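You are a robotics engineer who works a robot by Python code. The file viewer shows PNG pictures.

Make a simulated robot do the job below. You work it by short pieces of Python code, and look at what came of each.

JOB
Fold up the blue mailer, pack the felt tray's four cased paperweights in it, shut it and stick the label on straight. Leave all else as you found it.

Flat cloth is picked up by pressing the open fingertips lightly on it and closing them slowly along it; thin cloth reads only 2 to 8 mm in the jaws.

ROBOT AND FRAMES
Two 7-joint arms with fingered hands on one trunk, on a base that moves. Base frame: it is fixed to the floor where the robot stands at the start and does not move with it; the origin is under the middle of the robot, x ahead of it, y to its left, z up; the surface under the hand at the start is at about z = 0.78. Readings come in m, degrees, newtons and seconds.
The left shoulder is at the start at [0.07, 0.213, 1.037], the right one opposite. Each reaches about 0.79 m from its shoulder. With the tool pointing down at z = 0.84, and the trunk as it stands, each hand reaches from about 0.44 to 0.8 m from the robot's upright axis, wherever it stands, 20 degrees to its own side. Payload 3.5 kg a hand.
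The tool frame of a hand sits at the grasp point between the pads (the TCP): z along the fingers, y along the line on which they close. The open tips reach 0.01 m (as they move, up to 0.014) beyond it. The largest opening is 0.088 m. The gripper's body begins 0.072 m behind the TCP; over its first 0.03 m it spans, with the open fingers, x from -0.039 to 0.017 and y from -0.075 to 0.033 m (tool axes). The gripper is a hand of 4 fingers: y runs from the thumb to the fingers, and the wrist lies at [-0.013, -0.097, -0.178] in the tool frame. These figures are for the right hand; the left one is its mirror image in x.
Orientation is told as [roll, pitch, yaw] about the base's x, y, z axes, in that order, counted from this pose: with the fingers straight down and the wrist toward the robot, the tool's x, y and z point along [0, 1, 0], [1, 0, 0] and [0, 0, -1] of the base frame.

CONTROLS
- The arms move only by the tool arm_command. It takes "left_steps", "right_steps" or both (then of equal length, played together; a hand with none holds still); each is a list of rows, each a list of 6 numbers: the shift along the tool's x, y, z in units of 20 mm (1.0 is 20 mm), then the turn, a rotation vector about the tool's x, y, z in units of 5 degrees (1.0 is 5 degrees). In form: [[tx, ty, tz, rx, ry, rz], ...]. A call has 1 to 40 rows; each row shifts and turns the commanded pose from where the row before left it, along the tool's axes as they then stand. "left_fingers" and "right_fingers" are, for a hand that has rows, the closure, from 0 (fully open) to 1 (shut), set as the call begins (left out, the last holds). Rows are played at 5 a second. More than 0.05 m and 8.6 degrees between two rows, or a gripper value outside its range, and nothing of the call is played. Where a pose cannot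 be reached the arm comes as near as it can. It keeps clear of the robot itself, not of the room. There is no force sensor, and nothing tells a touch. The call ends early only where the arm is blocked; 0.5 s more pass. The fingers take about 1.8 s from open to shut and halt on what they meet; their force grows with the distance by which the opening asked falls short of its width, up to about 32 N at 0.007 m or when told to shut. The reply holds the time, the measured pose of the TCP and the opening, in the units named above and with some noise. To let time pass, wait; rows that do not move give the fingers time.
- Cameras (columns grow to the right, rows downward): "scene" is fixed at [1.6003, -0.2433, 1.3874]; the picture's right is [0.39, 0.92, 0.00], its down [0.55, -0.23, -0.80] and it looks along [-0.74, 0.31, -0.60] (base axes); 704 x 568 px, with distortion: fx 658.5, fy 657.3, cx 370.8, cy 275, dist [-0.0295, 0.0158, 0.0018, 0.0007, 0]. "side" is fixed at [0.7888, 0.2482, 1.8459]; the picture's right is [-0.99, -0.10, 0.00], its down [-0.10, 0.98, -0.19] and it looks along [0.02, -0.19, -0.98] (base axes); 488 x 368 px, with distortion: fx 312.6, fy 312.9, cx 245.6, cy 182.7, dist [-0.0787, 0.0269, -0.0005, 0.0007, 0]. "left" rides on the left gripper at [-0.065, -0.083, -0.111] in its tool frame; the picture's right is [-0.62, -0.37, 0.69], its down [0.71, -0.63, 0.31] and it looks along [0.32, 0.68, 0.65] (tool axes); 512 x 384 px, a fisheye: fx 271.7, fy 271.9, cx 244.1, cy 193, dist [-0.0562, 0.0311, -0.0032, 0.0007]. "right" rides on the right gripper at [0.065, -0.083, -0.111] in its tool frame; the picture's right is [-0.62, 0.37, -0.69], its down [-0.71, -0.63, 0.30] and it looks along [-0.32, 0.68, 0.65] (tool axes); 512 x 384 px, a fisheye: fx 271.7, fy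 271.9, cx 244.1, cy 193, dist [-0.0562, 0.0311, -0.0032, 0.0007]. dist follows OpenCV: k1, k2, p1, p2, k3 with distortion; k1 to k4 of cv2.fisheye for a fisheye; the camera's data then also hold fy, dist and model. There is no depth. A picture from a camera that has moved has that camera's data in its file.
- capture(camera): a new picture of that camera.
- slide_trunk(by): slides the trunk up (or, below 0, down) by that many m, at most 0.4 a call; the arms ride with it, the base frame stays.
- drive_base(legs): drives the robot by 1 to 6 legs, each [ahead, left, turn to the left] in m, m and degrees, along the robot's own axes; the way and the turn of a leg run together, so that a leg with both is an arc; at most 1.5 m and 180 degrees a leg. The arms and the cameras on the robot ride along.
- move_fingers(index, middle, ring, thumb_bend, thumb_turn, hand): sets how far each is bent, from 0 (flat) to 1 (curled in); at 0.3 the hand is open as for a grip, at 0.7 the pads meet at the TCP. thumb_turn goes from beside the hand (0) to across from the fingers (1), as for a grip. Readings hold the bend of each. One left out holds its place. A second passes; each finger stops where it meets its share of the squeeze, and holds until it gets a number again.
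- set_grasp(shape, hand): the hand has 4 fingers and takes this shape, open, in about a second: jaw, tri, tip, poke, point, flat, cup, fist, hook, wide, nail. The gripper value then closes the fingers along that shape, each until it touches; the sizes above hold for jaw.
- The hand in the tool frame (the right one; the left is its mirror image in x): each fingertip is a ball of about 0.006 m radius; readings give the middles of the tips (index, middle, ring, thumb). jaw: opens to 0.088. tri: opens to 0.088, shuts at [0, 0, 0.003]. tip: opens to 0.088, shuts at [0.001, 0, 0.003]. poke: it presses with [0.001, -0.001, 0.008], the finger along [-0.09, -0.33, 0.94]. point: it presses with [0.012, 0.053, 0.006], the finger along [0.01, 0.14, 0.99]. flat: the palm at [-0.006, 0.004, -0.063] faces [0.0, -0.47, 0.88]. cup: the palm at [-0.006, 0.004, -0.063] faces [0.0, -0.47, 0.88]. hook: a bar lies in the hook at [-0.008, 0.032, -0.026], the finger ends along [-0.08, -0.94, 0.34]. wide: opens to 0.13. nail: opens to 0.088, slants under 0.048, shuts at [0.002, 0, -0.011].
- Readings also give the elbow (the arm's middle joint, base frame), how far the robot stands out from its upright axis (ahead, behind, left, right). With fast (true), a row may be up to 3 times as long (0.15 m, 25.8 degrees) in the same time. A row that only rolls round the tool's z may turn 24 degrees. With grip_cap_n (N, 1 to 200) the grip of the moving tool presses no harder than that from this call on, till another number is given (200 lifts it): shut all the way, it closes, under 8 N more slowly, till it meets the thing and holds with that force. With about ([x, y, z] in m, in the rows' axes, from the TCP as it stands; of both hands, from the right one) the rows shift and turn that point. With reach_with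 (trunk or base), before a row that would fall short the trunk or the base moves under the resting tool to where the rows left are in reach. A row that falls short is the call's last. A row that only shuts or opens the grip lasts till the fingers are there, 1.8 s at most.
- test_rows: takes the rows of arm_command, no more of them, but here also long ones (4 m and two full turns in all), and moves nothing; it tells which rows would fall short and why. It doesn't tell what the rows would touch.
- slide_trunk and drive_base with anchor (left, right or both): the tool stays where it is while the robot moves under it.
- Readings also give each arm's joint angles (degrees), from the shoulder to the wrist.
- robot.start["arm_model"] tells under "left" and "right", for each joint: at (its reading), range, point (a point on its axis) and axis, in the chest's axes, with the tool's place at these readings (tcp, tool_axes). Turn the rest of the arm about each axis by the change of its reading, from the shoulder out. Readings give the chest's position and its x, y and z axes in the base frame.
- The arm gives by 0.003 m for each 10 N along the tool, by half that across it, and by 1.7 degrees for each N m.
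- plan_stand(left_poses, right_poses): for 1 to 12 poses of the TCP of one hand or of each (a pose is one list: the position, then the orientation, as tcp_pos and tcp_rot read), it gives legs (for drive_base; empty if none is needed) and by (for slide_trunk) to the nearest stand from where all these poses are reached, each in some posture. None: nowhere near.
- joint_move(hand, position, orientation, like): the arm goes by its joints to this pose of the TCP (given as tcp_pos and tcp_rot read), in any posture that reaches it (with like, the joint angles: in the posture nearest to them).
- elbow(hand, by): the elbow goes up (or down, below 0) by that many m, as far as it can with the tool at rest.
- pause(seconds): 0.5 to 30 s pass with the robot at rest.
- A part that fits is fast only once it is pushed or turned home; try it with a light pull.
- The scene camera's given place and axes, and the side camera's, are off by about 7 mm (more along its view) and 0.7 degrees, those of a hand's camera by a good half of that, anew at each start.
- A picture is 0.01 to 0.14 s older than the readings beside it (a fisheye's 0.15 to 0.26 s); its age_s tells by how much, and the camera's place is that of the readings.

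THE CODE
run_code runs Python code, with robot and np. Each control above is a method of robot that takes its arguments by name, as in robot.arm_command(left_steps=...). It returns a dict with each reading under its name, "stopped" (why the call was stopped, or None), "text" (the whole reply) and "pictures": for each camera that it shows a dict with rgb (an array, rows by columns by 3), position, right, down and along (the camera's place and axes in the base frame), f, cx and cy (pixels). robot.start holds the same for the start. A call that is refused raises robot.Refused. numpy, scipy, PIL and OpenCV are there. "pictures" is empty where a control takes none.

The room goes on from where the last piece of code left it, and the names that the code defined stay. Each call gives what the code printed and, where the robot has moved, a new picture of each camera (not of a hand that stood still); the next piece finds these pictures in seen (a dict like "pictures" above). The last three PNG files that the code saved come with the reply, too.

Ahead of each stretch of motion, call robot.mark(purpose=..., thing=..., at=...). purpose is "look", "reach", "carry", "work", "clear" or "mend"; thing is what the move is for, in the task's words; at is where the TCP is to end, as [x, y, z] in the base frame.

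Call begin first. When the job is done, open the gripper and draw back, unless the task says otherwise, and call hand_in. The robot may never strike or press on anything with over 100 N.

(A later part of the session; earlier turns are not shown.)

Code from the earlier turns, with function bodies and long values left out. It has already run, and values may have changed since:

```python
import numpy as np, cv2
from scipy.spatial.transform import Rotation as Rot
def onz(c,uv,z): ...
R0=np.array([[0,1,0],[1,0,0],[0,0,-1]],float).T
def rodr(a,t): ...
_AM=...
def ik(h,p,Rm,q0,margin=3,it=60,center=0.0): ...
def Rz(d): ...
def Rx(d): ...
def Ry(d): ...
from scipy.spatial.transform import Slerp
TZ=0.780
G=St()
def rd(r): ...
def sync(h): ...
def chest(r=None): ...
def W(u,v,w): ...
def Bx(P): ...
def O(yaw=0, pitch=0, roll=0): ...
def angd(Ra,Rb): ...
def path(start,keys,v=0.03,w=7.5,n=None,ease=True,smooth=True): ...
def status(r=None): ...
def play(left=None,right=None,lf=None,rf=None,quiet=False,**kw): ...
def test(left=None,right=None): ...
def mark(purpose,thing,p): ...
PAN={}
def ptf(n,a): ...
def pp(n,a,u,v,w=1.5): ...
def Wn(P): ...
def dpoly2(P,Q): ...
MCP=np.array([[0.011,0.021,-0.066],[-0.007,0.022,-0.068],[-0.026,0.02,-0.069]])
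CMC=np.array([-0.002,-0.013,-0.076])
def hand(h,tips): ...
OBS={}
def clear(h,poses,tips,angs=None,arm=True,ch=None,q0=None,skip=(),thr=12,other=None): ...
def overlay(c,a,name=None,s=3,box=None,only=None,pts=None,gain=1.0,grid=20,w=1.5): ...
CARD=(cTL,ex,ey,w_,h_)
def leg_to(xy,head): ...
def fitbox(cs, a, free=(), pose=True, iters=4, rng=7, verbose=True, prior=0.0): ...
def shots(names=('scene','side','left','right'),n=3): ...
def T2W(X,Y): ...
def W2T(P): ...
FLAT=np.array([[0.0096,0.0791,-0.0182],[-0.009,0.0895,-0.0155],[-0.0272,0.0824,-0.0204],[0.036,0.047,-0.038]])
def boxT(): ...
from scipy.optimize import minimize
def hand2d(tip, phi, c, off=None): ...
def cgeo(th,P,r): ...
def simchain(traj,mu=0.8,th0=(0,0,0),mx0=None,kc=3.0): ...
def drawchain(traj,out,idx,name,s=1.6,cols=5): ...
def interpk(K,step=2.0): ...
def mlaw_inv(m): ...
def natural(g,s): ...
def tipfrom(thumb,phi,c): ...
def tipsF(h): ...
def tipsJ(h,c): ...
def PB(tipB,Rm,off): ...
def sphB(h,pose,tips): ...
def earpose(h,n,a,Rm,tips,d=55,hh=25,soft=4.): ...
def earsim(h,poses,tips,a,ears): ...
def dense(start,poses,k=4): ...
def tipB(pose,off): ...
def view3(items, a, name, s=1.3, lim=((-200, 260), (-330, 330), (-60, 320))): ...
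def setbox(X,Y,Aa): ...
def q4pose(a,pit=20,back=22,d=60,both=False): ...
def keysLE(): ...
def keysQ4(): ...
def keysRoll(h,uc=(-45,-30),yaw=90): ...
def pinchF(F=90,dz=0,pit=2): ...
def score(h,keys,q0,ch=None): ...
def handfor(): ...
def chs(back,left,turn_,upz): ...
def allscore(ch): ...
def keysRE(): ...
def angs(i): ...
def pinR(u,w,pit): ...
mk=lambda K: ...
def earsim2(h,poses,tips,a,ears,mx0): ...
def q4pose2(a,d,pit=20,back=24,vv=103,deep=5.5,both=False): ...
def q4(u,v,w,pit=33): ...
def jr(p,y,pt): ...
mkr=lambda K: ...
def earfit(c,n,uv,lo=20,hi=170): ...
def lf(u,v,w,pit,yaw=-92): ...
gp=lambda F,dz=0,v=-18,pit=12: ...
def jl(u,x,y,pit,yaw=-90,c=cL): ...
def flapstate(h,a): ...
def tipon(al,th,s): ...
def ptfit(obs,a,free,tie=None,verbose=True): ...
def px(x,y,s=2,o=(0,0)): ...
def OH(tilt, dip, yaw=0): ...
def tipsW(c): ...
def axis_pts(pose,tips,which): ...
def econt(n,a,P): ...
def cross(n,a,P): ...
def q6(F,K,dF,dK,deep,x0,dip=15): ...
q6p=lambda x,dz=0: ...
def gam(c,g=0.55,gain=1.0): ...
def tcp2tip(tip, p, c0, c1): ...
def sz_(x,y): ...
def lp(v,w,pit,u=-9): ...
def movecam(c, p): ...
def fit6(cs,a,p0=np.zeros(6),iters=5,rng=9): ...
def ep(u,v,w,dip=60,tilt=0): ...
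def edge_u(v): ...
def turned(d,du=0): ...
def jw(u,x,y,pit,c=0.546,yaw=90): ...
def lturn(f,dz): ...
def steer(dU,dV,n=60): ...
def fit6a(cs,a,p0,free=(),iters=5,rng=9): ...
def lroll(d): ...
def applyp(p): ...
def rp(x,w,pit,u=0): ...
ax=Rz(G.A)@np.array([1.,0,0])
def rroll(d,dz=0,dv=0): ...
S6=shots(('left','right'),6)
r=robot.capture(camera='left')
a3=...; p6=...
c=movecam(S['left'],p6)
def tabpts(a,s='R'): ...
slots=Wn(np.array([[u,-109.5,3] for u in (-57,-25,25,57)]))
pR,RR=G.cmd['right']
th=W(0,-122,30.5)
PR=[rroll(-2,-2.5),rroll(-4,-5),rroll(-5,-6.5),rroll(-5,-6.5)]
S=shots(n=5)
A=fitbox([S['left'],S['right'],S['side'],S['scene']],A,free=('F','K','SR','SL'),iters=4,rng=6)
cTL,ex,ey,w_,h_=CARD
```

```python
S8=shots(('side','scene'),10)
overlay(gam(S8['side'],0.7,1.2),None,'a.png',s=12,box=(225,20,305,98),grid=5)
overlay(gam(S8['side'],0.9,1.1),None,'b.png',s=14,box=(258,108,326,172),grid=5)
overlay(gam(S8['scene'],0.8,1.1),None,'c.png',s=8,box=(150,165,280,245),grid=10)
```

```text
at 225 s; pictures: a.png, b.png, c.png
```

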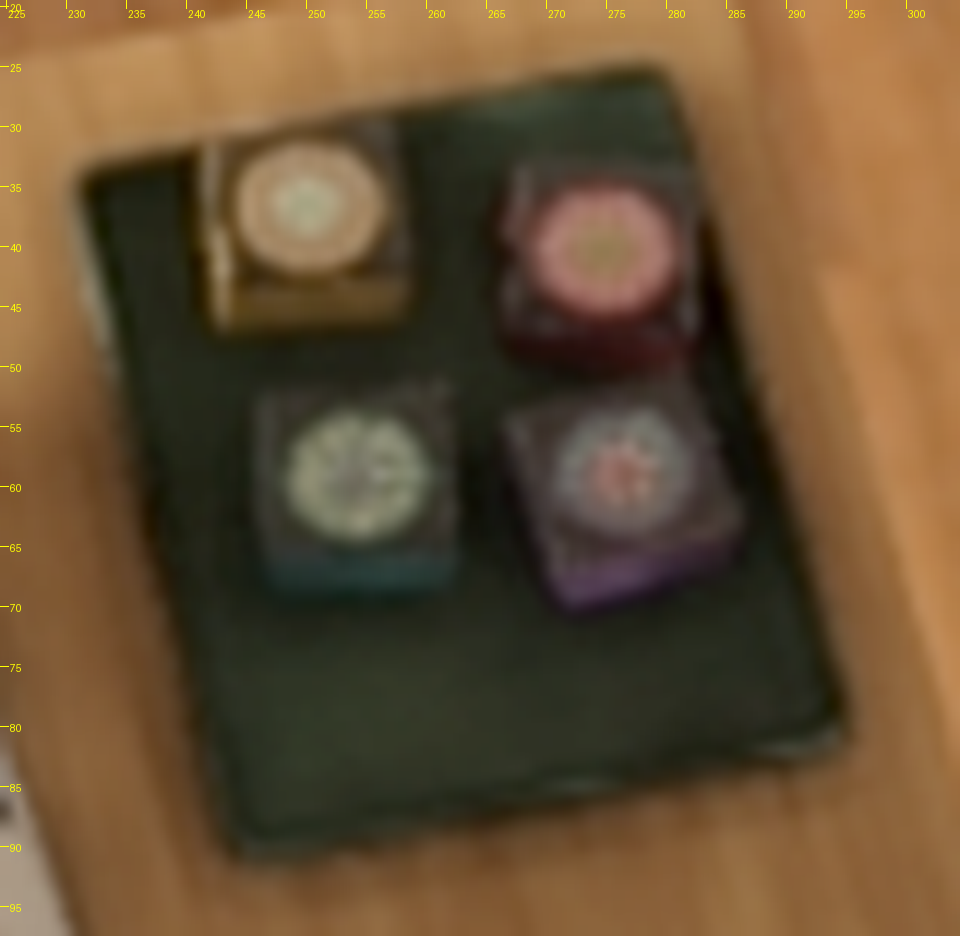

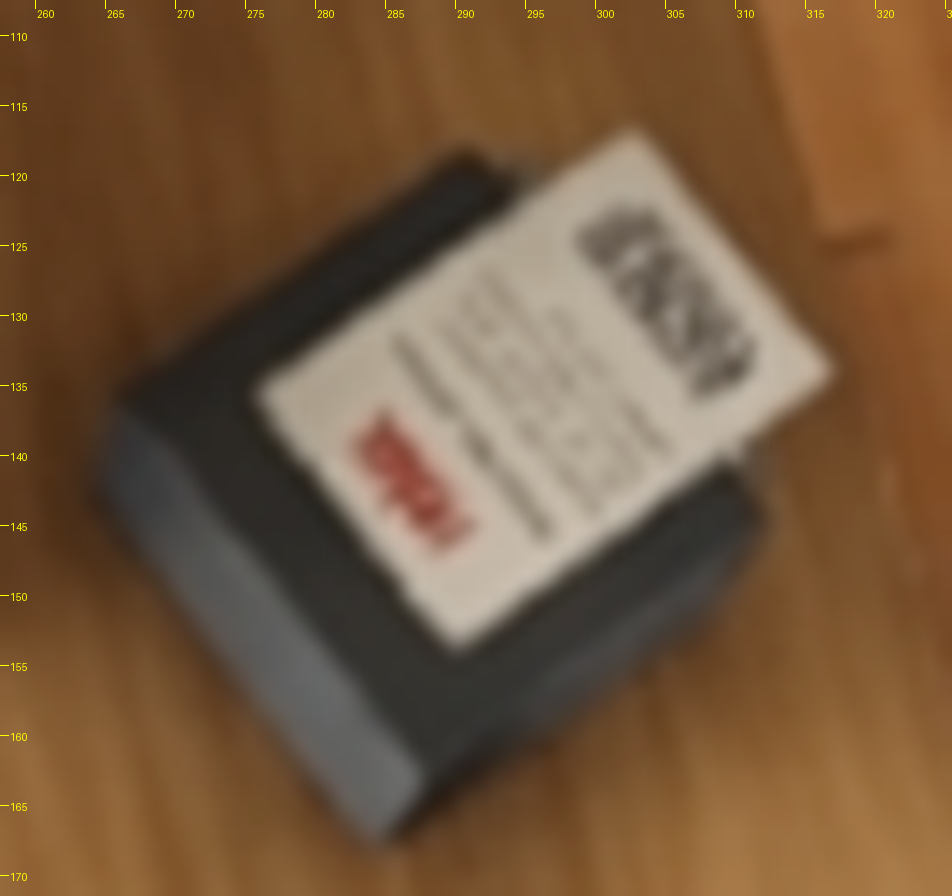

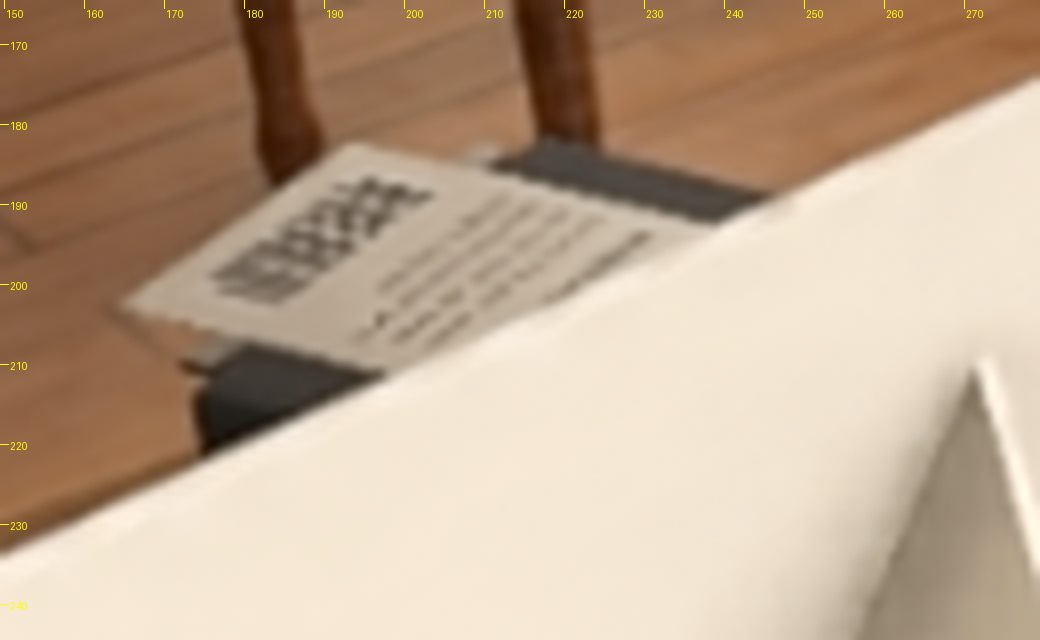

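```python
c=S8['side']
def sp(x,y): return np.array([x/12+225-.5,y/12+20-.5])
TOP={'yellow':[(200,128),(395,115),(408,278),(213,290)],'red':[(512,160),(708,165),(702,340),(503,328)],'teal':[(253,395),(450,383),(462,552),(265,563)],'purple':[(502,415),(688,362),(745,527),(557,575)]}
BOT={'yellow':[(408,322),(215,335)],'teal':[(460,592),(268,602)],'purple':[(738,560),(565,612)]}
for z in (0.81,0.82):
  for k,v in TOP.items():
    P=onz(c,np.array([sp(*p) for p in v]),z); e=np.roll(P,-1,0)-P
    print(z,k,np.round(P.mean(0),4),np.round(W2T(P.mean(0)),3),np.round(np.linalg.norm(e,axis=1)*1000,1),np.round(np.degrees(np.arctan2(e[:,1],e[:,0]))%90,1))
for k,v in BOT.items():
    Pt=onz(c,np.array([sp(*p) for p in TOP[k][2:]]),0.815)
    for zz in (0.78,0.785,0.79): print(k,zz,np.round((onz(c,np.array([sp(*p) for p in v]),zz)-Pt)[:,:2]*1000,1).tolist())
Pt=onz(c,np.array([sp(*p) for p in [(70,168),(665,58),(855,742),(228,868)]]),0.79); print(np.round(Pt,3),[np.round(W2T(p),3) for p in Pt])
```

```text
0.81 yellow [ 0.8396 -0.5132  0.81  ] [0.16  1.084] [62.  59.4 61.2 58.9] [10.9  9.4 10.5 10.2]
0.81 red [ 0.7436 -0.5078  0.81  ] [0.071 1.049] [62.1 63.4 62.2 60.8] [5.1 2.6 2.8 2.4]
0.81 teal [ 0.8135 -0.4194  0.81  ] [0.165 0.987] [61.4 58.9 60.6 58.5] [10.4  8.9 10.   9.6]
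0.81 purple [ 0.732 -0.43   0.81 ] [0.084 0.972] [61.5 59.7 60.8 57.6] [24.4 21.5 22.4 22.1]
0.82 yellow [ 0.8391 -0.5058  0.82  ] [0.162 1.077] [61.4 58.8 60.6 58.4] [10.9  9.4 10.5 10.2]
0.82 red [ 0.744  -0.5004  0.82  ] [0.073 1.042] [61.5 62.7 61.6 60.3] [5.1 2.6 2.8 2.4]
0.82 teal [ 0.8132 -0.4129  0.82  ] [0.167 0.981] [60.8 58.3 60.  57.9] [10.4  8.9 10.   9.6]
0.82 purple [ 0.7326 -0.4234  0.82  ] [0.087 0.966] [60.9 59.1 60.2 57. ] [24.4 21.5 22.4 22.1]
yellow 0.78 [[-0.9, -8.8], [0.2, -8.2]]
yellow 0.785 [[-1.0, -5.3], [-0.2, -4.8]]
yellow 0.79 [[-1.1, -1.8], [-0.5, -1.3]]
teal 0.78 [[-0.9, -7.7], [-0.6, -7.9]]
teal 0.785 [[-0.9, -4.6], [-0.9, -4.9]]
teal 0.79 [[-0.9, -1.6], [-1.1, -1.9]]
purple 0.78 [[-1.8, -10.5], [-4.9, -8.9]]
purple 0.785 [[-1.4, -7.3], [-4.7, -5.9]]
purple 0.79 [[-0.9, -4.2], [-4.5, -2.9]]
[[ 0.917 -0.532  0.79 ]
 [ 0.73  -0.595  0.79 ]
 [ 0.652 -0.357  0.79 ]
 [ 0.84  -0.293  0.79 ]] [array([0.227, 1.127]), array([0.03 , 1.128]), array([0.031, 0.877]), array([0.23 , 0.875])]
at 225 s; pictures: none, as the robot has not moved
```

```python
open('lib9.py','w').write('''
def cpan(n,a,Pb):
    # nearest point on the panel (panel coords), gap of the centre to the surface, normal (box frame)
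    Rm,t=ptf(n,a); q=(Pb-t)@Rm; Q=PAN[n]; E=np.roll(Q,-1,0)-Q; D=q[:,None,:2]-Q[None]
    s=np.clip((D*E).sum(-1)/(E*E).sum(-1),0,1); C=Q[None]+s[...,None]*E; j=np.linalg.norm(q[:,None,:2]-C,axis=-1).argmin(1)
    c=C[np.arange(len(q)),j]; ins=dpoly2(q[:,:2],Q)==0; c[ins]=q[ins,:2]; c=np.c_[c,np.full(len(q),1.5)]
    d=q-c; l=np.linalg.norm(d,axis=1); return c,l-1.5,(d/l[:,None])@Rm.T
def simlid(frames,a0,dofs,KK,mx0=None,mu=0.4,kc=2.0,pans=('TR','T'),sym=2,grav=1.0,extra=None):
    # frames: list of (P,r,N) in the box frame; sym=2: a mirrored hand does the same
    a=dict(a0); th=np.array([a.get(n,0) for n in dofs],float); KK=np.array(KK,float); mx=np.array(mx0 if mx0 is not None else th,float); out=[]; Pp=frames[0][0]; Fn={}
    MS={'T':(16,(227,0)),'U':(6.7,(335,0)),'TR':(6.5,(232,-138))}
    mk_=lambda t:{**a,**dict(zip(dofs,t))}
    for P,r,N in frames:
        rest=0.56*np.maximum(mx-13,0); my=np.maximum(mx,13); ap=mk_(th); con={}
        near={n:np.where(cpan(n,mk_(th),P)[1]-r<9)[0] for n in pans}
        for n in pans:
            c,g,nn=cpan(n,ap,Pp); Rm,t=ptf(n,ap); con[n]=(c,c@Rm.T+t,nn)
        def E(t):
            b=mk_(t); e=(0.5*KK*(np.minimum(t,my)-rest)**2+KK*((my-rest)*np.maximum(t-my,0)+0.22*np.maximum(t-my,0)**2)).sum()*np.pi/180
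            if 'K' in dofs: e+=2*min(b['K']-85,0)**2+2*max(b['K']-90.5,0)**2
            for n,(m,c_) in MS.items(): e+=grav*m*9.81e-3*pp(n,b,*c_)[2]
            if extra: e+=extra(b,ap)
            for n in pans:
                j=near[n]
                if not len(j): continue
                g=cpan(n,b,P[j])[1]-r[j]; e+=sym*0.5*kc*(np.minimum(g,0)**2).sum()
                if n in Fn:
                    c,X,nn=con[n]; Rm,t_=ptf(n,b); d=(P[j]-Pp[j])-(c[j]@Rm.T+t_-X[j]); d=d-nn[j]*(d*nn[j]).sum(1)[:,None]
                    e+=sym*mu*(Fn[n][j]*np.sqrt((d*d).sum(1)+0.003)).sum()
            return e
        for it in range(2):
            th=minimize(E,th,method='BFGS',options=dict(maxiter=14,gtol=5e-3)).x; info=[]
            for n in pans:
                c,g,nn=cpan(n,mk_(th),P); f=kc*np.maximum(r-g,0); Fn[n]=0.4*Fn.get(n,f)+0.6*f
                if f.sum()>0.02: j=f.argmax(); info.append((n,str(N[j]),int(c[j,0]-152),int(abs(c[j,1])-107),round(float(f.sum()),1)))
        mx=np.maximum(mx,th); Pp=P; out.append((mk_(th),info))
    return out,mx
def frames_of(h,poses,tips,zmin=-0.075):
    S_,N=hand(h,tips); k=S_[:,2]>zmin
    return [(Bx(S_[k,:3]@p[1].T+p[0]),S_[k,3]*1000-1.0,N[k]) for p in poses]
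''')
exec(open('lib9.py').read())
print(np.round(Rz(G.A).T@OH(0,25,15),2))
LID=dict(A,K=85,T=0,U=0,TR=0,TL=0)
def fl(K,T,e,h,d,off=7.5): return pp('TR',dict(LID,K=K,T=T,TR=e),152+h,-107-d,1.5-off)
def beak(P,dip=25,yaw=15,tilt=0): return PB(P,OH(tilt,dip,yaw),np.array([0.002,-0.004,0.003]))
import time
def runflap(keys,mu=0.4,ks=1.0,show=True):
    ps=[beak(*k) for k in keys]; D=path(ps[0],ps[1:],v=0.003,w=2,ease=False)
    out,mx=simlid(frames_of('right',[ps[0]]+D,tipsW(1.0)),LID,['K','T','TR'],np.array([5,4.7,6.2])*ks,mx0=[140,0,0],mu=mu,kc=2*ks)
    if show:
        for i in list(range(0,len(D),5))+[len(D)]: a,inf=out[i]; print(i,np.round(Bx(([ps[0]]+D)[i][0])),'K %.0f phi %.0f eps %.0f'%(a['K'],a['K']+a['T']-90,a['TR']),inf)
    return out
t=time.time()
keys=[(fl(85,0,0,52,45,22),25,15),(fl(87,3,20,52,45),25,15),(fl(90,8,45,54,45),25,15),(fl(90,8,70,60,42),25,15),(fl(90,6,95,68,38),25,15)]
out=runflap(keys); print(time.time()-t)
```

```text
[[-0.11  0.97 -0.23]
 [ 0.41  0.26  0.88]
 [ 0.91  0.   -0.42]]
0 [ 115. -154.  126.] K 85 phi -6 eps -0 []
5 [ 100. -155.  127.] K 85 phi -2 eps 3 [('TR', 'th', 56, 61, 0.1)]
10 [  85. -155.  128.] K 88 phi 5 eps 6 [('TR', 'th', 56, 61, 0.3)]
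15 [  70. -153.  128.] K 91 phi 14 eps 9 [('TR', 'thT', 51, 44, 0.6)]
20 [  55. -150.  126.] K 91 phi 29 eps 10 [('TR', 'thT', 55, 41, 0.8)]
25 [  44. -142.  126.] K 91 phi 39 eps 9 [('TR', 'thT', 62, 33, 0.8)]
30 [  37. -129.  131.] K 91 phi 43 eps 10 [('TR', 'ringT', 44, 29, 1.1)]
35 [  36. -116.  138.] K 91 phi 42 eps 6 [('TR', 'ringT', 50, 16, 1.0)]
36 [  36. -114.  140.] K 91 phi 41 eps 4 [('TR', 'ringT', 51, 13, 1.0)]
3.0695595741271973
at 225 s; pictures: none, as the robot has not moved
```

```python
def padpose(P,yaw,dip,c,back=20,tilt=0):
    tp=tipsJ('right',c); S_,N=hand('right',tp); k=np.where((N=='mid')|(N=='midT'))[0]; tip=S_[k[-1],:3]; pip=S_[k[-6],:3]; e=(pip-tip)/np.linalg.norm(pip-tip)
    nrm=np.array([0,e[2],-e[1]]); nrm=nrm if nrm[1]<0 else -nrm
    return PB(P,OH(tilt,dip,yaw),tip+e*back/1000+nrm*0.0065)
def edge(K,T,e,h=92,d=66): return pp('TR',dict(LID,K=K,T=T,TR=e),152+h,-107-d,1.5)
def runpad(ps,c,mu=0.4,ks=1.0,show=True,step=6,a0=None,mx0=(140,0,0)):
    D=[ps[0]]+path(ps[0],ps[1:],v=0.003,w=2,ease=False)
    out,mx=simlid(frames_of('right',D,tipsJ('right',c)),a0 or LID,['K','T','TR'],np.array([5,4.7,6.2])*ks,mx0=list(mx0),mu=mu,kc=2*ks)
    if show:
        for i in list(range(0,len(D),step))+[len(D)-1]: a,inf=out[i]; print(i,np.round(Bx(D[i][0])),'K %.0f phi %.0f eps %.0f'%(a['K'],a['K']+a['T']-90,a['TR']),inf)
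    return out,D
c=0.15; yw=-55; dp=15
def tipface(K,T,e,h,d,yaw,dip,c): return PB(fl(K,T,e,h,d,6.5),OH(0,dip,yaw),tipsJ('right',c)[1])
ps=[padpose(edge(85,0,0)+[6,-14,0],yw,dp,c),padpose(edge(87,3,12),yw,dp,c),padpose(edge(88,3,35),yw,dp,c),padpose(edge(89,2,60),yw,dp,c),tipface(89,2,80,92,45,yw,dp,c),tipface(89,3,97,92,42,yw,dp,c)]
for mu in (0.25,0.4,0.8): print('mu',mu); out,D=runpad(ps,c,mu)
```

```text
mu 0.25
0 [  92. -147.  172.] K 85 phi -6 eps -0 []
6 [  76. -139.  172.] K 85 phi -3 eps 1 [('TR', 'idx', 105, 66, 0.2)]
12 [  60. -131.  172.] K 88 phi 7 eps 7 [('TR', 'ring', 78, 66, 0.7)]
18 [  43. -125.  172.] K 89 phi 7 eps 22 [('TR', 'ring', 82, 66, 1.6)]
24 [  28. -116.  172.] K 91 phi 12 eps 34 [('TR', 'ring', 89, 66, 1.5)]
30 [  15. -103.  171.] K 91 phi 11 eps 51 [('TR', 'ring', 87, 63, 1.6)]
36 [  9. -88. 177.] K 91 phi 16 eps 63 [('TR', 'ringT', 88, 30, 2.4)]
41 [  7. -73. 176.] K 85 phi 43 eps 48 [('TR', 'ring', 133, 27, 2.7), ('T', 'thT', 141, -70, 0.2)]
mu 0.4
0 [  92. -147.  172.] K 85 phi -6 eps -0 []
6 [  76. -139.  172.] K 85 phi -3 eps 1 [('TR', 'idx', 105, 66, 0.2)]
12 [  60. -131.  172.] K 87 phi 7 eps 8 [('TR', 'ring', 78, 66, 1.0)]
18 [  43. -125.  172.] K 89 phi 7 eps 23 [('TR', 'ring', 81, 66, 1.6)]
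24 [  28. -116.  172.] K 89 phi 7 eps 38 [('TR', 'ring', 83, 66, 1.6)]
30 [  15. -103.  171.] K 90 phi 6 eps 54 [('TR', 'ring', 83, 66, 1.7)]
36 [  9. -88. 177.] K 91 phi 14 eps 64 [('TR', 'ringT', 87, 32, 3.1)]
41 [  7. -73. 176.] K 91 phi 30 eps 70 [('TR', 'ringT', 91, 4, 10.8), ('T', 'ringT', 91, 0, 2.2)]
mu 0.8
0 [  92. -147.  172.] K 85 phi -6 eps -0 []
6 [  76. -139.  172.] K 85 phi -3 eps 1 [('TR', 'idx', 105, 66, 0.2)]
12 [  60. -131.  172.] K 84 phi -4 eps 20 [('TR', 'idx', 106, 66, 3.7)]
18 [  43. -125.  172.] K 85 phi -2 eps 33 [('TR', 'idx', 106, 66, 1.5)]
24 [  28. -116.  172.] K 86 phi -0 eps 45 [('TR', 'idx', 106, 66, 1.7)]
30 [  15. -103.  171.] K 87 phi 0 eps 61 [('TR', 'idx', 104, 61, 1.9)]
36 [  9. -88. 177.] K 91 phi -2 eps 79 [('TR', 'idxT', 103, 45, 2.9)]
41 [  7. -73. 176.] K 89 phi -1 eps 97 [('TR', 'idxT', 103, 44, 3.6)]
at 225 s; pictures: none, as the robot has not moved
```

```python
print(FLAT,MCP,CMC,_AM['right']['rng'].T,_AM['left']['rng'].T)
fF=FLAT[1]-MCP[1]; fF[0]=0; fF/=np.linalg.norm(fF); nF=np.array([0,-fF[2],fF[1]]); print(fF,nF)
def RF(f,n):
    f=np.array(f,float); f/=np.linalg.norm(f); n=np.array(n,float); n-=f*(n@f); n/=np.linalg.norm(n)
    return Rz(G.A)@np.c_[np.cross(f,n),f,n]@np.c_[[1,0,0],fF,nF].T
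def paddle(P,yaw,dip,back=22,h='right'):
    s=1 if h=='right' else -1; y_,d_=np.radians(yaw),np.radians(dip)
    f=[np.cos(y_)*np.cos(d_),s*np.sin(y_)*np.cos(d_),-np.sin(d_)]; n=[-np.sin(y_),s*np.cos(y_),0]
    return PB((P[0],P[1]*s,P[2]),RF(f,n),tipsF(h)[1]-fF*back/1000+nF*0.006)
def runflat(ps,mu=0.4,ks=1.0,show=True,step=6,a0=None,mx0=(140,0,0),dofs=('K','T','TR'),KK=(5,4.7,6.2),pans=('TR','T'),sym=2,h='right'):
    D=[ps[0]]+path(ps[0],ps[1:],v=0.003,w=2,ease=False)
    out,mx=simlid(frames_of(h,D,tipsF(h),-0.09),a0 or LID,list(dofs),np.array(KK)*ks,mx0=list(mx0),mu=mu,kc=2*ks,pans=pans,sym=sym)
    if show:
        for i in list(range(0,len(D),step))+[len(D)-1]: a,inf=out[i]; print(i,np.round(tipB(D[i],tipsF(h)[1])),'K %.0f phi %.0f'%(a['K'],a['K']+a['T']-90),dofs[2],'%.0f'%a[dofs[2]],inf)
    return out,D
dp=35
def flapkeys(h='right',dp=35):
    E_=[(edge(85,0,0)+[4,-12,0],16,24),(edge(87,3,12),16,24),(edge(88,3,35),14,24),(edge(88,2,60),10,24),(edge(88,1,82)+[0,-1.5,0],7,26)]
    ps=[paddle(P,y,dp,b_,h) for P,y,b_ in E_]
    ps+=[paddle(fl(89,T,e,hh,d,1.5),7,dp,0,h) for T,e,hh,d in [(2,99,92,40),(15,99,98,38),(30,99,104,36),(43,99,108,33),(53,99,110,30)]]
    return ps
for mu in (0.25,0.4,0.8): print('mu',mu); out,D=runflat(flapkeys(),mu,step=7)
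```

```text
[[ 0.0096  0.0791 -0.0182]
 [-0.009   0.0895 -0.0155]
 [-0.0272  0.0824 -0.0204]
 [ 0.036   0.047  -0.038 ]] [[ 0.011  0.021 -0.066]
 [-0.007  0.022 -0.068]
 [-0.026  0.02  -0.069]] [-0.002 -0.013 -0.076] [[ -66.  -23. -147.    2.  -84. -115. -172.]
 [ 170.  147.  147.  144.   84.  115.  172.]] [[ -66.  -23. -147.    2.  -84. -115. -172.]
 [ 170.  147.  147.  144.   84.  115.  172.]]
[0.         0.78935222 0.61394061] [ 0.         -0.61394061  0.78935222]
mu 0.25
0 [ 116. -185.  154.] K 85 phi -6 TR -0 []
7 [  97. -176.  155.] K 85 phi -4 TR 9 [('TR', 'idx', 112, 66, 2.8)]
14 [  77. -169.  154.] K 85 phi -5 TR 30 [('TR', 'idx', 110, 66, 2.0)]
21 [  58. -160.  154.] K 85 phi -2 TR 43 [('TR', 'idx', 111, 66, 1.7)]
28 [  44. -145.  155.] K 85 phi -2 TR 61 [('TR', 'idx', 111, 66, 1.8)]
35 [  39. -126.  155.] K 85 phi 0 TR 79 [('TR', 'idx', 113, 63, 2.3)]
42 [  38. -110.  166.] K 85 phi -4 TR 97 [('TR', 'idxT', 107, 50, 3.1)]
49 [  22. -108.  164.] K 85 phi 2 TR 99 [('TR', 'idxT', 110, 55, 2.8)]
56 [   3. -109.  154.] K 87 phi 10 TR 98 [('TR', 'idxT', 110, 56, 2.7)]
63 [ -13. -109.  141.] K 88 phi 19 TR 98 [('TR', 'idxT', 110, 57, 2.6)]
70 [ -25. -110.  123.] K 87 phi 28 TR 97 [('TR', 'idxT', 108, 58, 2.5)]
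71 [ -26. -110.  121.] K 87 phi 29 TR 97 [('TR', 'idxT', 107, 60, 2.5)]
mu 0.4
0 [ 116. -185.  154.] K 85 phi -6 TR -0 []
7 [  97. -176.  155.] K 85 phi -4 TR 9 [('TR', 'idx', 112, 66, 3.0)]
14 [  77. -169.  154.] K 85 phi -5 TR 30 [('TR', 'idx', 110, 66, 2.1)]
21 [  58. -160.  154.] K 85 phi -2 TR 43 [('TR', 'idx', 111, 66, 1.6)]
28 [  44. -145.  155.] K 85 phi -2 TR 61 [('TR', 'idx', 111, 66, 1.8)]
35 [  39. -126.  155.] K 85 phi -2 TR 80 [('TR', 'idx', 106, 61, 2.4)]
42 [  38. -110.  166.] K 85 phi -5 TR 97 [('TR', 'idxT', 106, 52, 2.9)]
49 [  22. -108.  164.] K 87 phi 1 TR 99 [('TR', 'idxT', 108, 55, 2.8)]
56 [   3. -109.  154.] K 89 phi 9 TR 98 [('TR', 'idxT', 109, 55, 2.8)]
63 [ -13. -109.  141.] K 89 phi 19 TR 98 [('TR', 'idxT', 109, 56, 2.7)]
70 [ -25. -110.  123.] K 88 phi 29 TR 97 [('TR', 'idxT', 109, 56, 2.7)]
71 [ -26. -110.  121.] K 88 phi 31 TR 97 [('TR', 'idxT', 109, 56, 2.7)]
mu 0.8
0 [ 116. -185.  154.] K 85 phi -6 TR -0 []
7 [  97. -176.  155.] K 85 phi -5 TR 9 [('TR', 'idx', 112, 66, 3.3)]
14 [  77. -169.  154.] K 84 phi -5 TR 29 [('TR', 'idx', 110, 66, 3.2)]
21 [  58. -160.  154.] K 85 phi -2 TR 43 [('TR', 'idx', 110, 66, 1.5)]
28 [  44. -145.  155.] K 86 phi -2 TR 61 [('TR', 'idx', 111, 66, 1.7)]
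35 [  39. -126.  155.] K 84 phi -2 TR 80 [('TR', 'idx', 106, 61, 2.4)]
42 [  38. -110.  166.] K 88 phi -6 TR 97 [('TR', 'idxT', 105, 50, 3.1)]
49 [  22. -108.  164.] K 91 phi -0 TR 99 [('TR', 'idxT', 107, 52, 3.0)]
56 [   3. -109.  154.] K 91 phi 10 TR 98 [('TR', 'idxT', 108, 53, 2.9)]
63 [ -13. -109.  141.] K 91 phi 20 TR 98 [('TR', 'idxT', 109, 53, 2.9)]
70 [ -25. -110.  123.] K 89 phi 30 TR 97 [('TR', 'idxT', 109, 53, 2.8)]
71 [ -26. -110.  121.] K 88 phi 31 TR 97 [('TR', 'idxT', 109, 53, 2.8)]
at 225 s; pictures: none, as the robot has not moved
```

```python
Cs,As=G.C.copy(),G.A
def RW(yaw,pitch=0,roll=0): return Rz(yaw)@Ry(-pitch)@Rx(roll)@R0
WT={'yellow':((0.8393,-0.509),10.2),'red':((0.7438,-0.504),3.2),'teal':((0.8133,-0.416),9.7),'purple':((0.7323,-0.4265),22.6)}
def chT(X,Y,hd,z=1.036): p=T2W(X,Y); return np.array([p[0],p[1],z]),Rz(18.3+hd)
SEED={'right':[[100,50,50,100,0,-30,-60],[100,20,40,70,0,10,0],[60,60,70,70,-30,-50,-70],[90,30,90,80,30,0,60]],'left':[[100,50,50,100,0,-30,-60],[100,20,40,70,0,10,0],[60,60,70,70,30,-50,-100],[90,30,90,80,30,0,60]]}
def marg(h,pose,ch):
    cp,cR=ch; best=(-99,None)
    for s in SEED[h]:
        q,ep,er=ik(h,cR.T@(pose[0]-cp),cR.T@pose[1],s,center=4,it=50)
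        m=np.minimum(q-_AM[h]['rng'][:,0],_AM[h]['rng'][:,1]-q).min() if ep<0.002 and er<1 else -ep*1000-er
        if m>best[0]: best=(m,q)
        if m>22: break
    return best
def paddle(P,yaw,dip,back=22,h='right',roll=0,fi=1):
    s=1 if h=='right' else -1; y_,d_=np.radians(yaw),np.radians(dip)
    f=np.array([np.cos(y_)*np.cos(d_),np.sin(y_)*np.cos(d_),-np.sin(d_)]); n=np.array([-np.sin(y_),np.cos(y_),0]); x=np.cross(f,n)
    n=n*np.cos(np.radians(roll))+x*np.sin(np.radians(roll)); m=np.array([1,s,1])
    return PB(np.array(P)*m,RF(f*m,n*m),tipsF(h)[fi]-fF*back/1000+nF*0.006)
def palmdown(P,yaw,dip,back=0,h='left'):
    y_,d_=np.radians(yaw),np.radians(dip); f=[np.cos(y_)*np.cos(d_),np.sin(y_)*np.cos(d_),-np.sin(d_)]
    return PB(P,RF(f,[0,0,-1]),tipsF(h)[1]-fF*back/1000+nF*0.006)
def taskposes():
    T={}
    for h in ('left','right'):
        T['flap0'+h[0]]=(h,paddle(edge(85,0,0),16,42,40,h,12,2)); T['flap1'+h[0]]=(h,paddle(fl(89,2,99,95,32,1.5),7,42,0,h,12,2)); T['flap2'+h[0]]=(h,paddle(fl(89,52,99,95,32,1.5),7,42,0,h,12,2))
    T['tuck0']=('left',palmdown((100,10,296),-30,15,25)); T['tuck1']=('left',palmdown((25,10,228),-30,5,25))
    T['lidp']=('left',palmdown((-45,30,78),-35,35)); T['tuckp']=('right',palmdown((-78,-10,110),35,25,0,'right'))
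    for u,v in [(33,47),(-33,47),(-33,-47)]:
        T['pl%d,%d'%(u,v)]=('right',(W(u,v,18),Rz(G.A)@Ry(-8)@Rz(90)@R0)); T['ph%d,%d'%(u,v)]=('right',(W(u,v,115),Rz(G.A)@Ry(-8)@Rz(90)@R0))
    return T
t=time.time()
for Y in (0.45,0.55,0.62):
  for X in (-0.29,-0.36):
    ch=chT(X,Y,0); print((X,Y),{k:[int(marg('right',(np.r_[p,0.80],RW(a+90*j)),ch)[0]) for j in (-1,0,1)] for k,(p,a) in WT.items()})
print(time.time()-t)
for bx,st in [((0.17,0.37,18.3),(-0.29,0.55,0)),((0.17,0.37,18.3),(-0.36,0.55,0)),((0.2,0.40,18.3),(-0.30,0.55,0)),((0.2,0.40,28.3),(-0.30,0.58,0)),((0.2,0.40,28.3),(-0.30,0.58,10)),((0.17,0.37,18.3),(-0.36,0.37,0))]:
    setbox(*bx); ch=chT(*st); print(bx,st,round(G.A,1),{k:int(marg(h,p,ch)[0]) for k,(h,p) in taskposes().items()})
G.C,G.A=Cs.copy(),As
```

```text
(-0.29, 0.45) {'yellow': [21, 35, -44], 'red': [15, 31, 30], 'teal': [16, 29, 28], 'purple': [18, 27, 31]}
(-0.36, 0.45) {'yellow': [24, 48, -63], 'red': [16, 27, -3], 'teal': [17, 42, -23], 'purple': [19, 28, 24]}
(-0.29, 0.55) {'yellow': [16, 28, 30], 'red': [16, 25, 26], 'teal': [15, 28, 37], 'purple': [17, 19, 34]}
(-0.36, 0.55) {'yellow': [17, 41, -16], 'red': [14, 23, 35], 'teal': [14, 41, 39], 'purple': [17, 29, 39]}
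(-0.29, 0.62) {'yellow': [19, 27, 39], 'red': [17, 12, 23], 'teal': [29, 22, 34], 'purple': [14, 7, 31]}
(-0.36, 0.62) {'yellow': [15, 41, 33], 'red': [16, 21, 27], 'teal': [25, 38, 50], 'purple': [16, 21, 35]}
5.299409866333008
(0.17, 0.37, 18.3) (-0.29, 0.55, 0) 18.3 {'flap0l': 37, 'flap1l': 17, 'flap2l': -8, 'flap0r': 36, 'flap1r': 22, 'flap2r': 19, 'tuck0': 25, 'tuck1': -5, 'lidp': -16, 'tuckp': 6, 'pl33,47': 4, 'ph33,47': 5, 'pl-33,47': 9, 'ph-33,47': 10, 'pl-33,-47': 24, 'ph-33,-47': 26}
(0.17, 0.37, 18.3) (-0.36, 0.55, 0) 18.3 {'flap0l': 45, 'flap1l': 32, 'flap2l': 16, 'flap0r': 40, 'flap1r': 24, 'flap2r': 22, 'tuck0': 32, 'tuck1': 17, 'lidp': 11, 'tuckp': 17, 'pl33,47': -51, 'ph33,47': -27, 'pl-33,47': 4, 'ph-33,47': 4, 'pl-33,-47': 22, 'ph-33,-47': 22}
(0.2, 0.4, 18.3) (-0.3, 0.55, 0) 18.3 {'flap0l': 43, 'flap1l': 23, 'flap2l': 6, 'flap0r': 40, 'flap1r': 24, 'flap2r': 22, 'tuck0': 31, 'tuck1': 8, 'lidp': -7, 'tuckp': 13, 'pl33,47': 6, 'ph33,47': 6, 'pl-33,47': 13, 'ph-33,47': 14, 'pl-33,-47': 27, 'ph-33,-47': 29}
(0.2, 0.4, 28.3) (-0.3, 0.58, 0) 28.3 {'flap0l': 37, 'flap1l': 18, 'flap2l': -5, 'flap0r': 41, 'flap1r': 31, 'flap2r': 28, 'tuck0': 29, 'tuck1': 4, 'lidp': -19, 'tuckp': 14, 'pl33,47': -15, 'ph33,47': -11, 'pl-33,47': 7, 'ph-33,47': 9, 'pl-33,-47': 23, 'ph-33,-47': 23}
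(0.2, 0.4, 28.3) (-0.3, 0.58, 10) 28.3 {'flap0l': 46, 'flap1l': 26, 'flap2l': 9, 'flap0r': 43, 'flap1r': 28, 'flap2r': 19, 'tuck0': 34, 'tuck1': 12, 'lidp': 5, 'tuckp': 6, 'pl33,47': 14, 'ph33,47': 15, 'pl-33,47': 22, 'ph-33,47': 22, 'pl-33,-47': 34, 'ph-33,-47': 37}
(0.17, 0.37, 18.3) (-0.36, 0.37, 0) 18.3 {'flap0l': 46, 'flap1l': 29, 'flap2l': 12, 'flap0r': 46, 'flap1r': 29, 'flap2r': 12, 'tuck0': 37, 'tuck1': 17, 'lidp': 8, 'tuckp': -31, 'pl33,47': 27, 'ph33,47': 29, 'pl-33,47': 33, 'ph-33,47': 36, 'pl-33,-47': 45, 'ph-33,-47': 40}
at 225 s; pictures: none, as the robot has not moved
```

```python
for st in [(-0.31,0.45,8),(-0.31,0.48,8),(-0.31,0.50,8),(-0.30,0.48,4),(-0.31,0.52,10)]:
    ch=chT(*st); print(st,{k:[min(int(marg('right',(np.r_[p,z],RW(a+90*j)),ch)[0]) for z in (0.80,0.90)) for j in (-1,0,1)] for k,(p,a) in WT.items()})
    setbox(0.17,0.375,18.3); T=taskposes(); print('     ',{k:int(marg(h,p,ch)[0]) for k,(h,p) in T.items() if k[0]=='p'},'box rel',np.round(ch[1].T@(W(0,0,0)-ch[0]),3))
G.C,G.A=Cs.copy(),As
cp,cR=chest(); print(np.round(cR.T@(W(0,0,0)-cp),3))
for st in [(-0.40,0.375,0),(-0.44,0.375,0),(-0.44,0.42,0),(-0.44,0.45,8),(-0.48,0.42,0)]:
    setbox(0.17,0.375,18.3); ch=chT(*st); print(st,{k:int(marg(h,p,ch)[0]) for k,(h,p) in taskposes().items() if k[0]!='p'})
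G.C,G.A=Cs.copy(),As
```

```text
(-0.31, 0.45, 8) {'yellow': [17, 6, -44], 'red': [9, 19, 17], 'teal': [15, 5, 18], 'purple': [10, 13, 11]}
      {'pl33,47': 32, 'ph33,47': 33, 'pl-33,47': 35, 'ph-33,47': 37, 'pl-33,-47': 30, 'ph-33,-47': 29} box rel [ 0.486  0.007 -0.256]
(-0.31, 0.48, 8) {'yellow': [16, 5, -24], 'red': [7, 18, 8], 'teal': [15, 4, 25], 'purple': [5, 12, 9]}
      {'pl33,47': 27, 'ph33,47': 28, 'pl-33,47': 30, 'ph-33,47': 32, 'pl-33,-47': 33, 'ph-33,-47': 32} box rel [ 0.49   0.037 -0.256]
(-0.31, 0.5, 8) {'yellow': [16, 12, -11], 'red': [7, 16, 3], 'teal': [14, 4, 22], 'purple': [7, 11, 9]}
      {'pl33,47': 24, 'ph33,47': 25, 'pl-33,47': 26, 'ph-33,47': 29, 'pl-33,-47': 35, 'ph-33,-47': 34} box rel [ 0.493  0.057 -0.256]
(-0.3, 0.48, 4) {'yellow': [15, 8, -22], 'red': [10, 11, 11], 'teal': [15, 5, 27], 'purple': [3, 9, 14]}
      {'pl33,47': 22, 'ph33,47': 24, 'pl-33,47': 25, 'ph-33,47': 28, 'pl-33,-47': 34, 'ph-33,-47': 34} box rel [ 0.476  0.072 -0.256]
(-0.31, 0.52, 10) {'yellow': [15, 11, 8], 'red': [8, 19, 3], 'teal': [14, 4, 16], 'purple': [8, 13, 6]}
      {'pl33,47': 23, 'ph33,47': 24, 'pl-33,47': 25, 'ph-33,47': 28, 'pl-33,-47': 36, 'ph-33,-47': 35} box rel [ 0.498  0.059 -0.256]
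[ 0.488 -0.026 -0.257]
(-0.4, 0.375, 0) {'flap0l': 47, 'flap1l': 35, 'flap2l': 22, 'flap0r': 47, 'flap1r': 35, 'flap2r': 22, 'tuck0': 40, 'tuck1': 26, 'lidp': 18, 'tuckp': 5}
(-0.44, 0.375, 0) {'flap0l': 48, 'flap1l': 37, 'flap2l': 31, 'flap0r': 48, 'flap1r': 37, 'flap2r': 31, 'tuck0': 43, 'tuck1': 35, 'lidp': 26, 'tuckp': 14}
(-0.44, 0.42, 0) {'flap0l': 49, 'flap1l': 38, 'flap2l': 29, 'flap0r': 47, 'flap1r': 35, 'flap2r': 34, 'tuck0': 42, 'tuck1': 33, 'lidp': 24, 'tuckp': 18}
(-0.44, 0.45, 8) {'flap0l': 47, 'flap1l': 42, 'flap2l': 37, 'flap0r': 45, 'flap1r': 31, 'flap2r': 29, 'tuck0': 41, 'tuck1': 40, 'lidp': 32, 'tuckp': 14}
(-0.48, 0.42, 0) {'flap0l': 45, 'flap1l': 40, 'flap2l': 40, 'flap0r': 42, 'flap1r': 37, 'flap2r': 38, 'tuck0': 43, 'tuck1': 44, 'lidp': 34, 'tuckp': 26}
at 225 s; pictures: none, as the robot has not moved
```

```python
def marg(h,pose,ch,seeds=None):
    cp,cR=ch; best=(-999,None)
    for s in (seeds or SEED[h]):
        q,ep,er=ik(h,cR.T@(pose[0]-cp),cR.T@pose[1],s,center=12,it=90)
        m=np.minimum(q-_AM[h]['rng'][:,0],_AM[h]['rng'][:,1]-q).min() if ep<0.002 and er<1 else -ep*1000-er
        if m>best[0]: best=(m,q)
        if m>22: break
    return best
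def RP(yaw,tilt=8): return Rz(yaw)@Rx(-tilt)@R0   # same tilt about the closing line as in placing
print(angd(RP(18.3+90),Rz(18.3)@Ry(-8)@Rz(90)@R0),angd(RP(18.3+90,-8),Rz(18.3)@Ry(-8)@Rz(90)@R0))
for st in [(-0.325,0.40,6),(-0.33,0.42,4),(-0.33,0.47,2)]:
    ch=chT(*st); print(st)
    for k,j in [('yellow',0),('red',0),('teal',1),('purple',0)]:
        p,a=WT[k]
        for z in (0.80,0.90):
            m,q=marg('right',(np.r_[p,z],RP(a+90*j,8)),ch); print('   ',k,z,int(m),np.round(q))
```

```text
6.460047762431685e-15 15.999999999999996
(-0.325, 0.4, 6)
    yellow 0.8 37 [ 119.   82.   50.   48.   46.  -15. -106.]
    yellow 0.9 24 [146.  51. -49.  55. -28. -33. -32.]
    red 0.8 29 [ 96. 107.  86.  83.  55.   6. -99.]
    red 0.9 10 [ 82. 103. 119.  78.  74.   6. -99.]
    teal 0.8 -9 [  87.   60.   35.    9.    1.  -98. -134.]
    teal 0.9 -8 [ 107.   60.   19.   11.    0. -105. -128.]
    purple 0.8 29 [  95.  109.   87.   95.   54.    0. -105.]
    purple 0.9 14 [  75.  107.  122.   92.   69.   -5. -102.]
(-0.33, 0.42, 4)
    yellow 0.8 39 [ 120.   81.   48.   55.   45.  -11. -100.]
    yellow 0.9 23 [ 140.   75.   42.   48.   61.  -12. -106.]
    red 0.8 27 [101. 104.  83.  87.  56.  10. -95.]
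    red 0.9 6 [ 96. 100. 110.  82.  78.  11. -95.]
    teal 0.8 -2 [  88.   56.   34.   11.    0.  -97. -131.]
    teal 0.9 9 [ 105.   55.   22.   11.    0. -105. -125.]
    purple 0.8 28 [ 101.  105.   83.   98.   56.    4. -102.]
    purple 0.9 24 [143.  23. -73.  98. -59.  -8. -38.]
(-0.33, 0.47, 2)
    yellow 0.8 36 [120.  83.  54.  71.  48.   0. -94.]
    yellow 0.9 19 [150.  39. -40.  77. -16. -23. -37.]
    red 0.8 25 [104. 103.  80.  99.  59.  17. -85.]
    red 0.9 3 [ 99.  98. 106.  96.  80.  14. -82.]
    teal 0.8 37 [ 112.   58.    9.   43.  -28.  -78. -105.]
    teal 0.9 29 [ 131.   56.    0.   46.  -21.  -86. -104.]
    purple 0.8 26 [105. 102.  78. 109.  57.  11. -93.]
    purple 0.9 26 [142.  13. -69. 109. -58.  -4. -38.]
at 225 s; pictures: none, as the robot has not moved
```

```python
ST=(-0.32,0.445,4); BX=(0.165,0.378,18.3-3)
setbox(*BX); ch=chT(*ST); print('box rel',np.round(ch[1].T@(W(0,0,0)-ch[0]),3),G.A-18.3-ST[2])
for k,j,(u,v) in [('yellow',0,(33,47)),('red',0,(-33,47)),('purple',1,(33,-47)),('teal',0,(-33,-47))]:
    p,a=WT[k]; Rg=RP(a+90*j,8); Rp=RP(G.A+90,8); sl=Slerp([0,1],Rot.from_matrix(np.array([Rg,Rp])))
    g=(np.r_[p,0.802],Rg); keys=[(np.r_[p,0.85],Rg),((np.r_[p,0.9]*0.6+W(u,v,125)*0.4),sl(0.4).as_matrix()),(W(u,v-20,120),sl(0.97).as_matrix()),(W(u,v,70),Rp),(W(u,v,20),Rp)]
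    PP=path(g,keys,v=0.045); m,q=marg('right',g,ch); print(k,len(PP),int(m))
    Q=clear('right',[g]+PP,tipsW(0.53),A,ch=ch,q0=q,thr=20,skip=('table','B'))
newC,newA=G.C.copy(),G.A; G.C,G.A=Cs.copy(),As
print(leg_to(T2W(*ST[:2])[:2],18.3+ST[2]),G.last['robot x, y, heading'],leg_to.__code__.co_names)
```

```text
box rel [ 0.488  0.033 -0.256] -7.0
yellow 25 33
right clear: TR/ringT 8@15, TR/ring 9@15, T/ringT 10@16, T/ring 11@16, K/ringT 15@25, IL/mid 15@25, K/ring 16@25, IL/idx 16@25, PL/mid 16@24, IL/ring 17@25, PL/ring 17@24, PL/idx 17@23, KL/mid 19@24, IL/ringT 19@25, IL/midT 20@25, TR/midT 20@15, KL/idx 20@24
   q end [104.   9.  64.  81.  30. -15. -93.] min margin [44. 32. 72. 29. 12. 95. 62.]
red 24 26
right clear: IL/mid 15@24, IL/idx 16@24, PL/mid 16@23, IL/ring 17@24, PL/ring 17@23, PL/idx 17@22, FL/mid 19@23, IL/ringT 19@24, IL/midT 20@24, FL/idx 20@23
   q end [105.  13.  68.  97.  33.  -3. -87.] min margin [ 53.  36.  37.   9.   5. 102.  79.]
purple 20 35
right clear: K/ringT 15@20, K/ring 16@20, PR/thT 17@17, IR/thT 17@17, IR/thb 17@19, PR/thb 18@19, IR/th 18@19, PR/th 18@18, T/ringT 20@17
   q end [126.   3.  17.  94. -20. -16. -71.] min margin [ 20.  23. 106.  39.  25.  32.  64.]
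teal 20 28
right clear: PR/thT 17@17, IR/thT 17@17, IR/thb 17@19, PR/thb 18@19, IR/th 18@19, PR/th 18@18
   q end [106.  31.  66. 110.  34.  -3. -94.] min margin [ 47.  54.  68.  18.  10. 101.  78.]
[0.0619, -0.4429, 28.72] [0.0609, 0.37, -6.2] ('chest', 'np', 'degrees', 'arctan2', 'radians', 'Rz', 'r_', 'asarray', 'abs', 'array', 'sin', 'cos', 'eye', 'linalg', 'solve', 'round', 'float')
at 225 s; pictures: none, as the robot has not moved
```

```python
cp,cR=chest(); dl=cR@np.array([0,0.055,0]); dl[2]=0
def shifted(h,d): p,Rm=G.cmd[h]; return (p+d,Rm)
steps=[(0,0.010),(0.15,0.022),(0.5,0.030),(0.85,0.033),(1,0.033)]
PLc=[shifted('left',dl*f+[0,0,z]) for f,z in steps]; PRc=[shifted('right',dl*f+[0,0,z]) for f,z in steps]
test(left=PLc,right=PRc)
relC=cR.T@(W(0,0,0)+dl-cp); relA=G.A-G.last['robot x, y, heading'][2]
mark('carry','blue mailer',np.r_[newC,0.83])
play(left=PLc,right=PRc)
r0=G.last; rel={h:(chest()[1].T@(G.cmd[h][0]-chest()[0]),chest()[1].T@G.cmd[h][1]) for h in ('left','right')}
S=shots(('scene','side'),2)
p6,_=fit6a([S['scene'],S['side']],A,np.r_[Bx(W(0,0,0)+dl)[:2],29,0,0,0],iters=5,rng=10)
```

```text
every row is in reach
left fingertips at the last pose, as now bent (base frame): [[0.561, 0.449, 0.83], [0.575, 0.445, 0.83], [0.588, 0.442, 0.834], [0.571, 0.463, 0.836]]
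right fingertips at the last pose, as now bent (base frame): [[0.518, 0.241, 0.837], [0.533, 0.239, 0.837], [0.546, 0.235, 0.84], [0.519, 0.225, 0.839]]
left B [-17.4 171.   55. ] err mm [0.6 2.6 1.3] deg 0.6 jaw gap 0.01 bend [0.69, 0.69, 0.71, 0.67, 1.0] q [110.4, 27.3, 68.3, 81.0, 68.8, -36.7, -135.5]
    tips B [[-22.3, 161.4, 50.7], [-8.0, 162.0, 50.5], [5.1, 162.4, 54.5], [-16.9, 177.2, 56.1]]
right B [ -6.6 -61.2  58.3] err mm [ 0.7  0.6 -1.5] deg 0.3 wide gap 0.0097 bend [0.68, 0.67, 0.67, 0.68, 1.0] q [130.3, 28.7, 33.9, 105.9, 8.8, -27.1, -84.6]
    tips B [[-12.7, -51.2, 57.0], [2.4, -50.6, 56.4], [16.4, -50.1, 58.3], [-7.8, -67.4, 57.1]]
t 226.4 stopped None chest [0.0642, 0.3688, 1.0373]
fit6 [-7.5 56.3 29.5  0.8 -0.5  0.2] {} n [155, 219] med 0.49
at 226 s; pictures: scene, right, left, side
```

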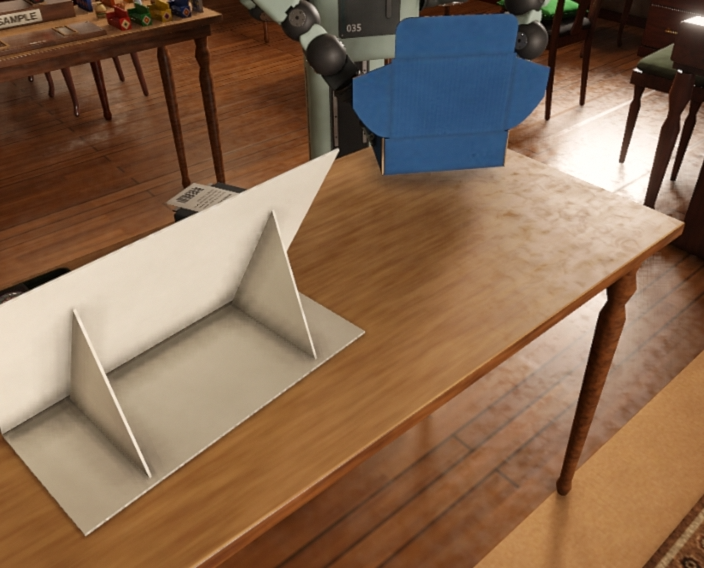

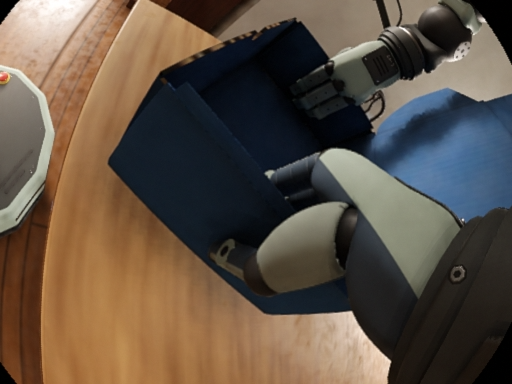

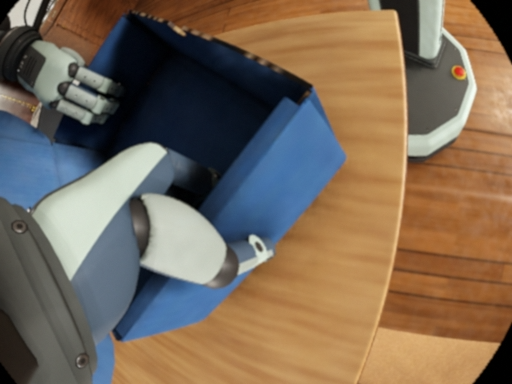

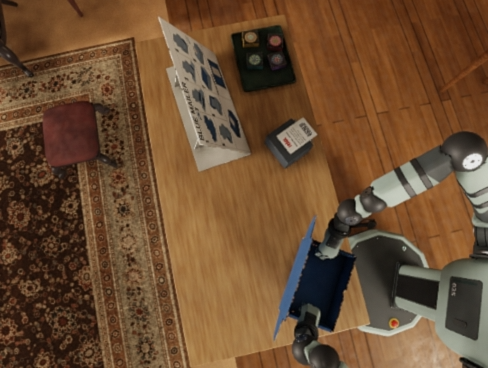

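```python
leg=leg_to(T2W(ST[0],ST[1]-0.004)[:2],18.3+ST[2]); print(leg)
x0,y0,h0=G.last['robot x, y, heading']; Cb=Bx  # keep
relC=Rz(h0).T@(W(p6[0],p6[1],0)-np.array([x0,y0,TZ])); relA=G.A+p6[5]-h0
r=rd(robot.drive_base(legs=[leg])); print(r['stopped'],r['robot x, y, heading'],r['time_s'])
x1,y1,h1=r['robot x, y, heading']; G.C=(np.array([x1,y1,0])+Rz(h1)@relC)[:2]; G.A=h1+relA
sync('left'); sync('right'); status()
S=shots(n=3)
p6,_=fit6a([S['scene'],S['side'],S['left'],S['right']],A,[0,0,29,0,0,0],iters=5,rng=10); print(W2T(W(p6[0],p6[1],0)),G.A,W2T(np.array([x1,y1,0])))
overlay(gam(movecam(S['side'],p6),0.7),A,'a.png',s=4,box=(200,90,420,300))
```

```text
[0.0586, -0.4387, 28.72]
None [0.1778, -0.053, 22.5] 228.9
left B [ -8.7 115.6  54.6] err mm [0. 0. 0.] deg 0.0 jaw gap 0.01 bend [0.69, 0.69, 0.71, 0.67, 1.0] q [110.4, 27.4, 68.3, 81.1, 68.8, -36.7, -135.5]
    tips B [[-13.6, 106.0, 50.3], [0.7, 106.7, 50.0], [13.8, 107.1, 54.1], [-8.2, 121.8, 55.7]]
right B [   2.9 -117.1   58.6] err mm [0. 0. 0.] deg 0.0 wide gap 0.0092 bend [0.68, 0.66, 0.67, 0.68, 1.0] q [130.3, 28.7, 34.0, 106.0, 8.8, -27.1, -84.5]
    tips B [[-3.2, -107.1, 57.4], [13.0, -105.6, 56.9], [25.9, -105.9, 58.6], [1.8, -123.3, 57.4]]
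t 228.9 stopped None chest [0.1851, -0.0548, 1.0377]
fit6 [ 2.   0.6 28.4  0.5 -0.4  0.1] {} n [174, 103, 72, 85] med 0.54
[0.164 0.376] 14.40446420043435 [-0.324  0.44 ]
at 229 s; pictures: scene, right, left, side, a.png
```

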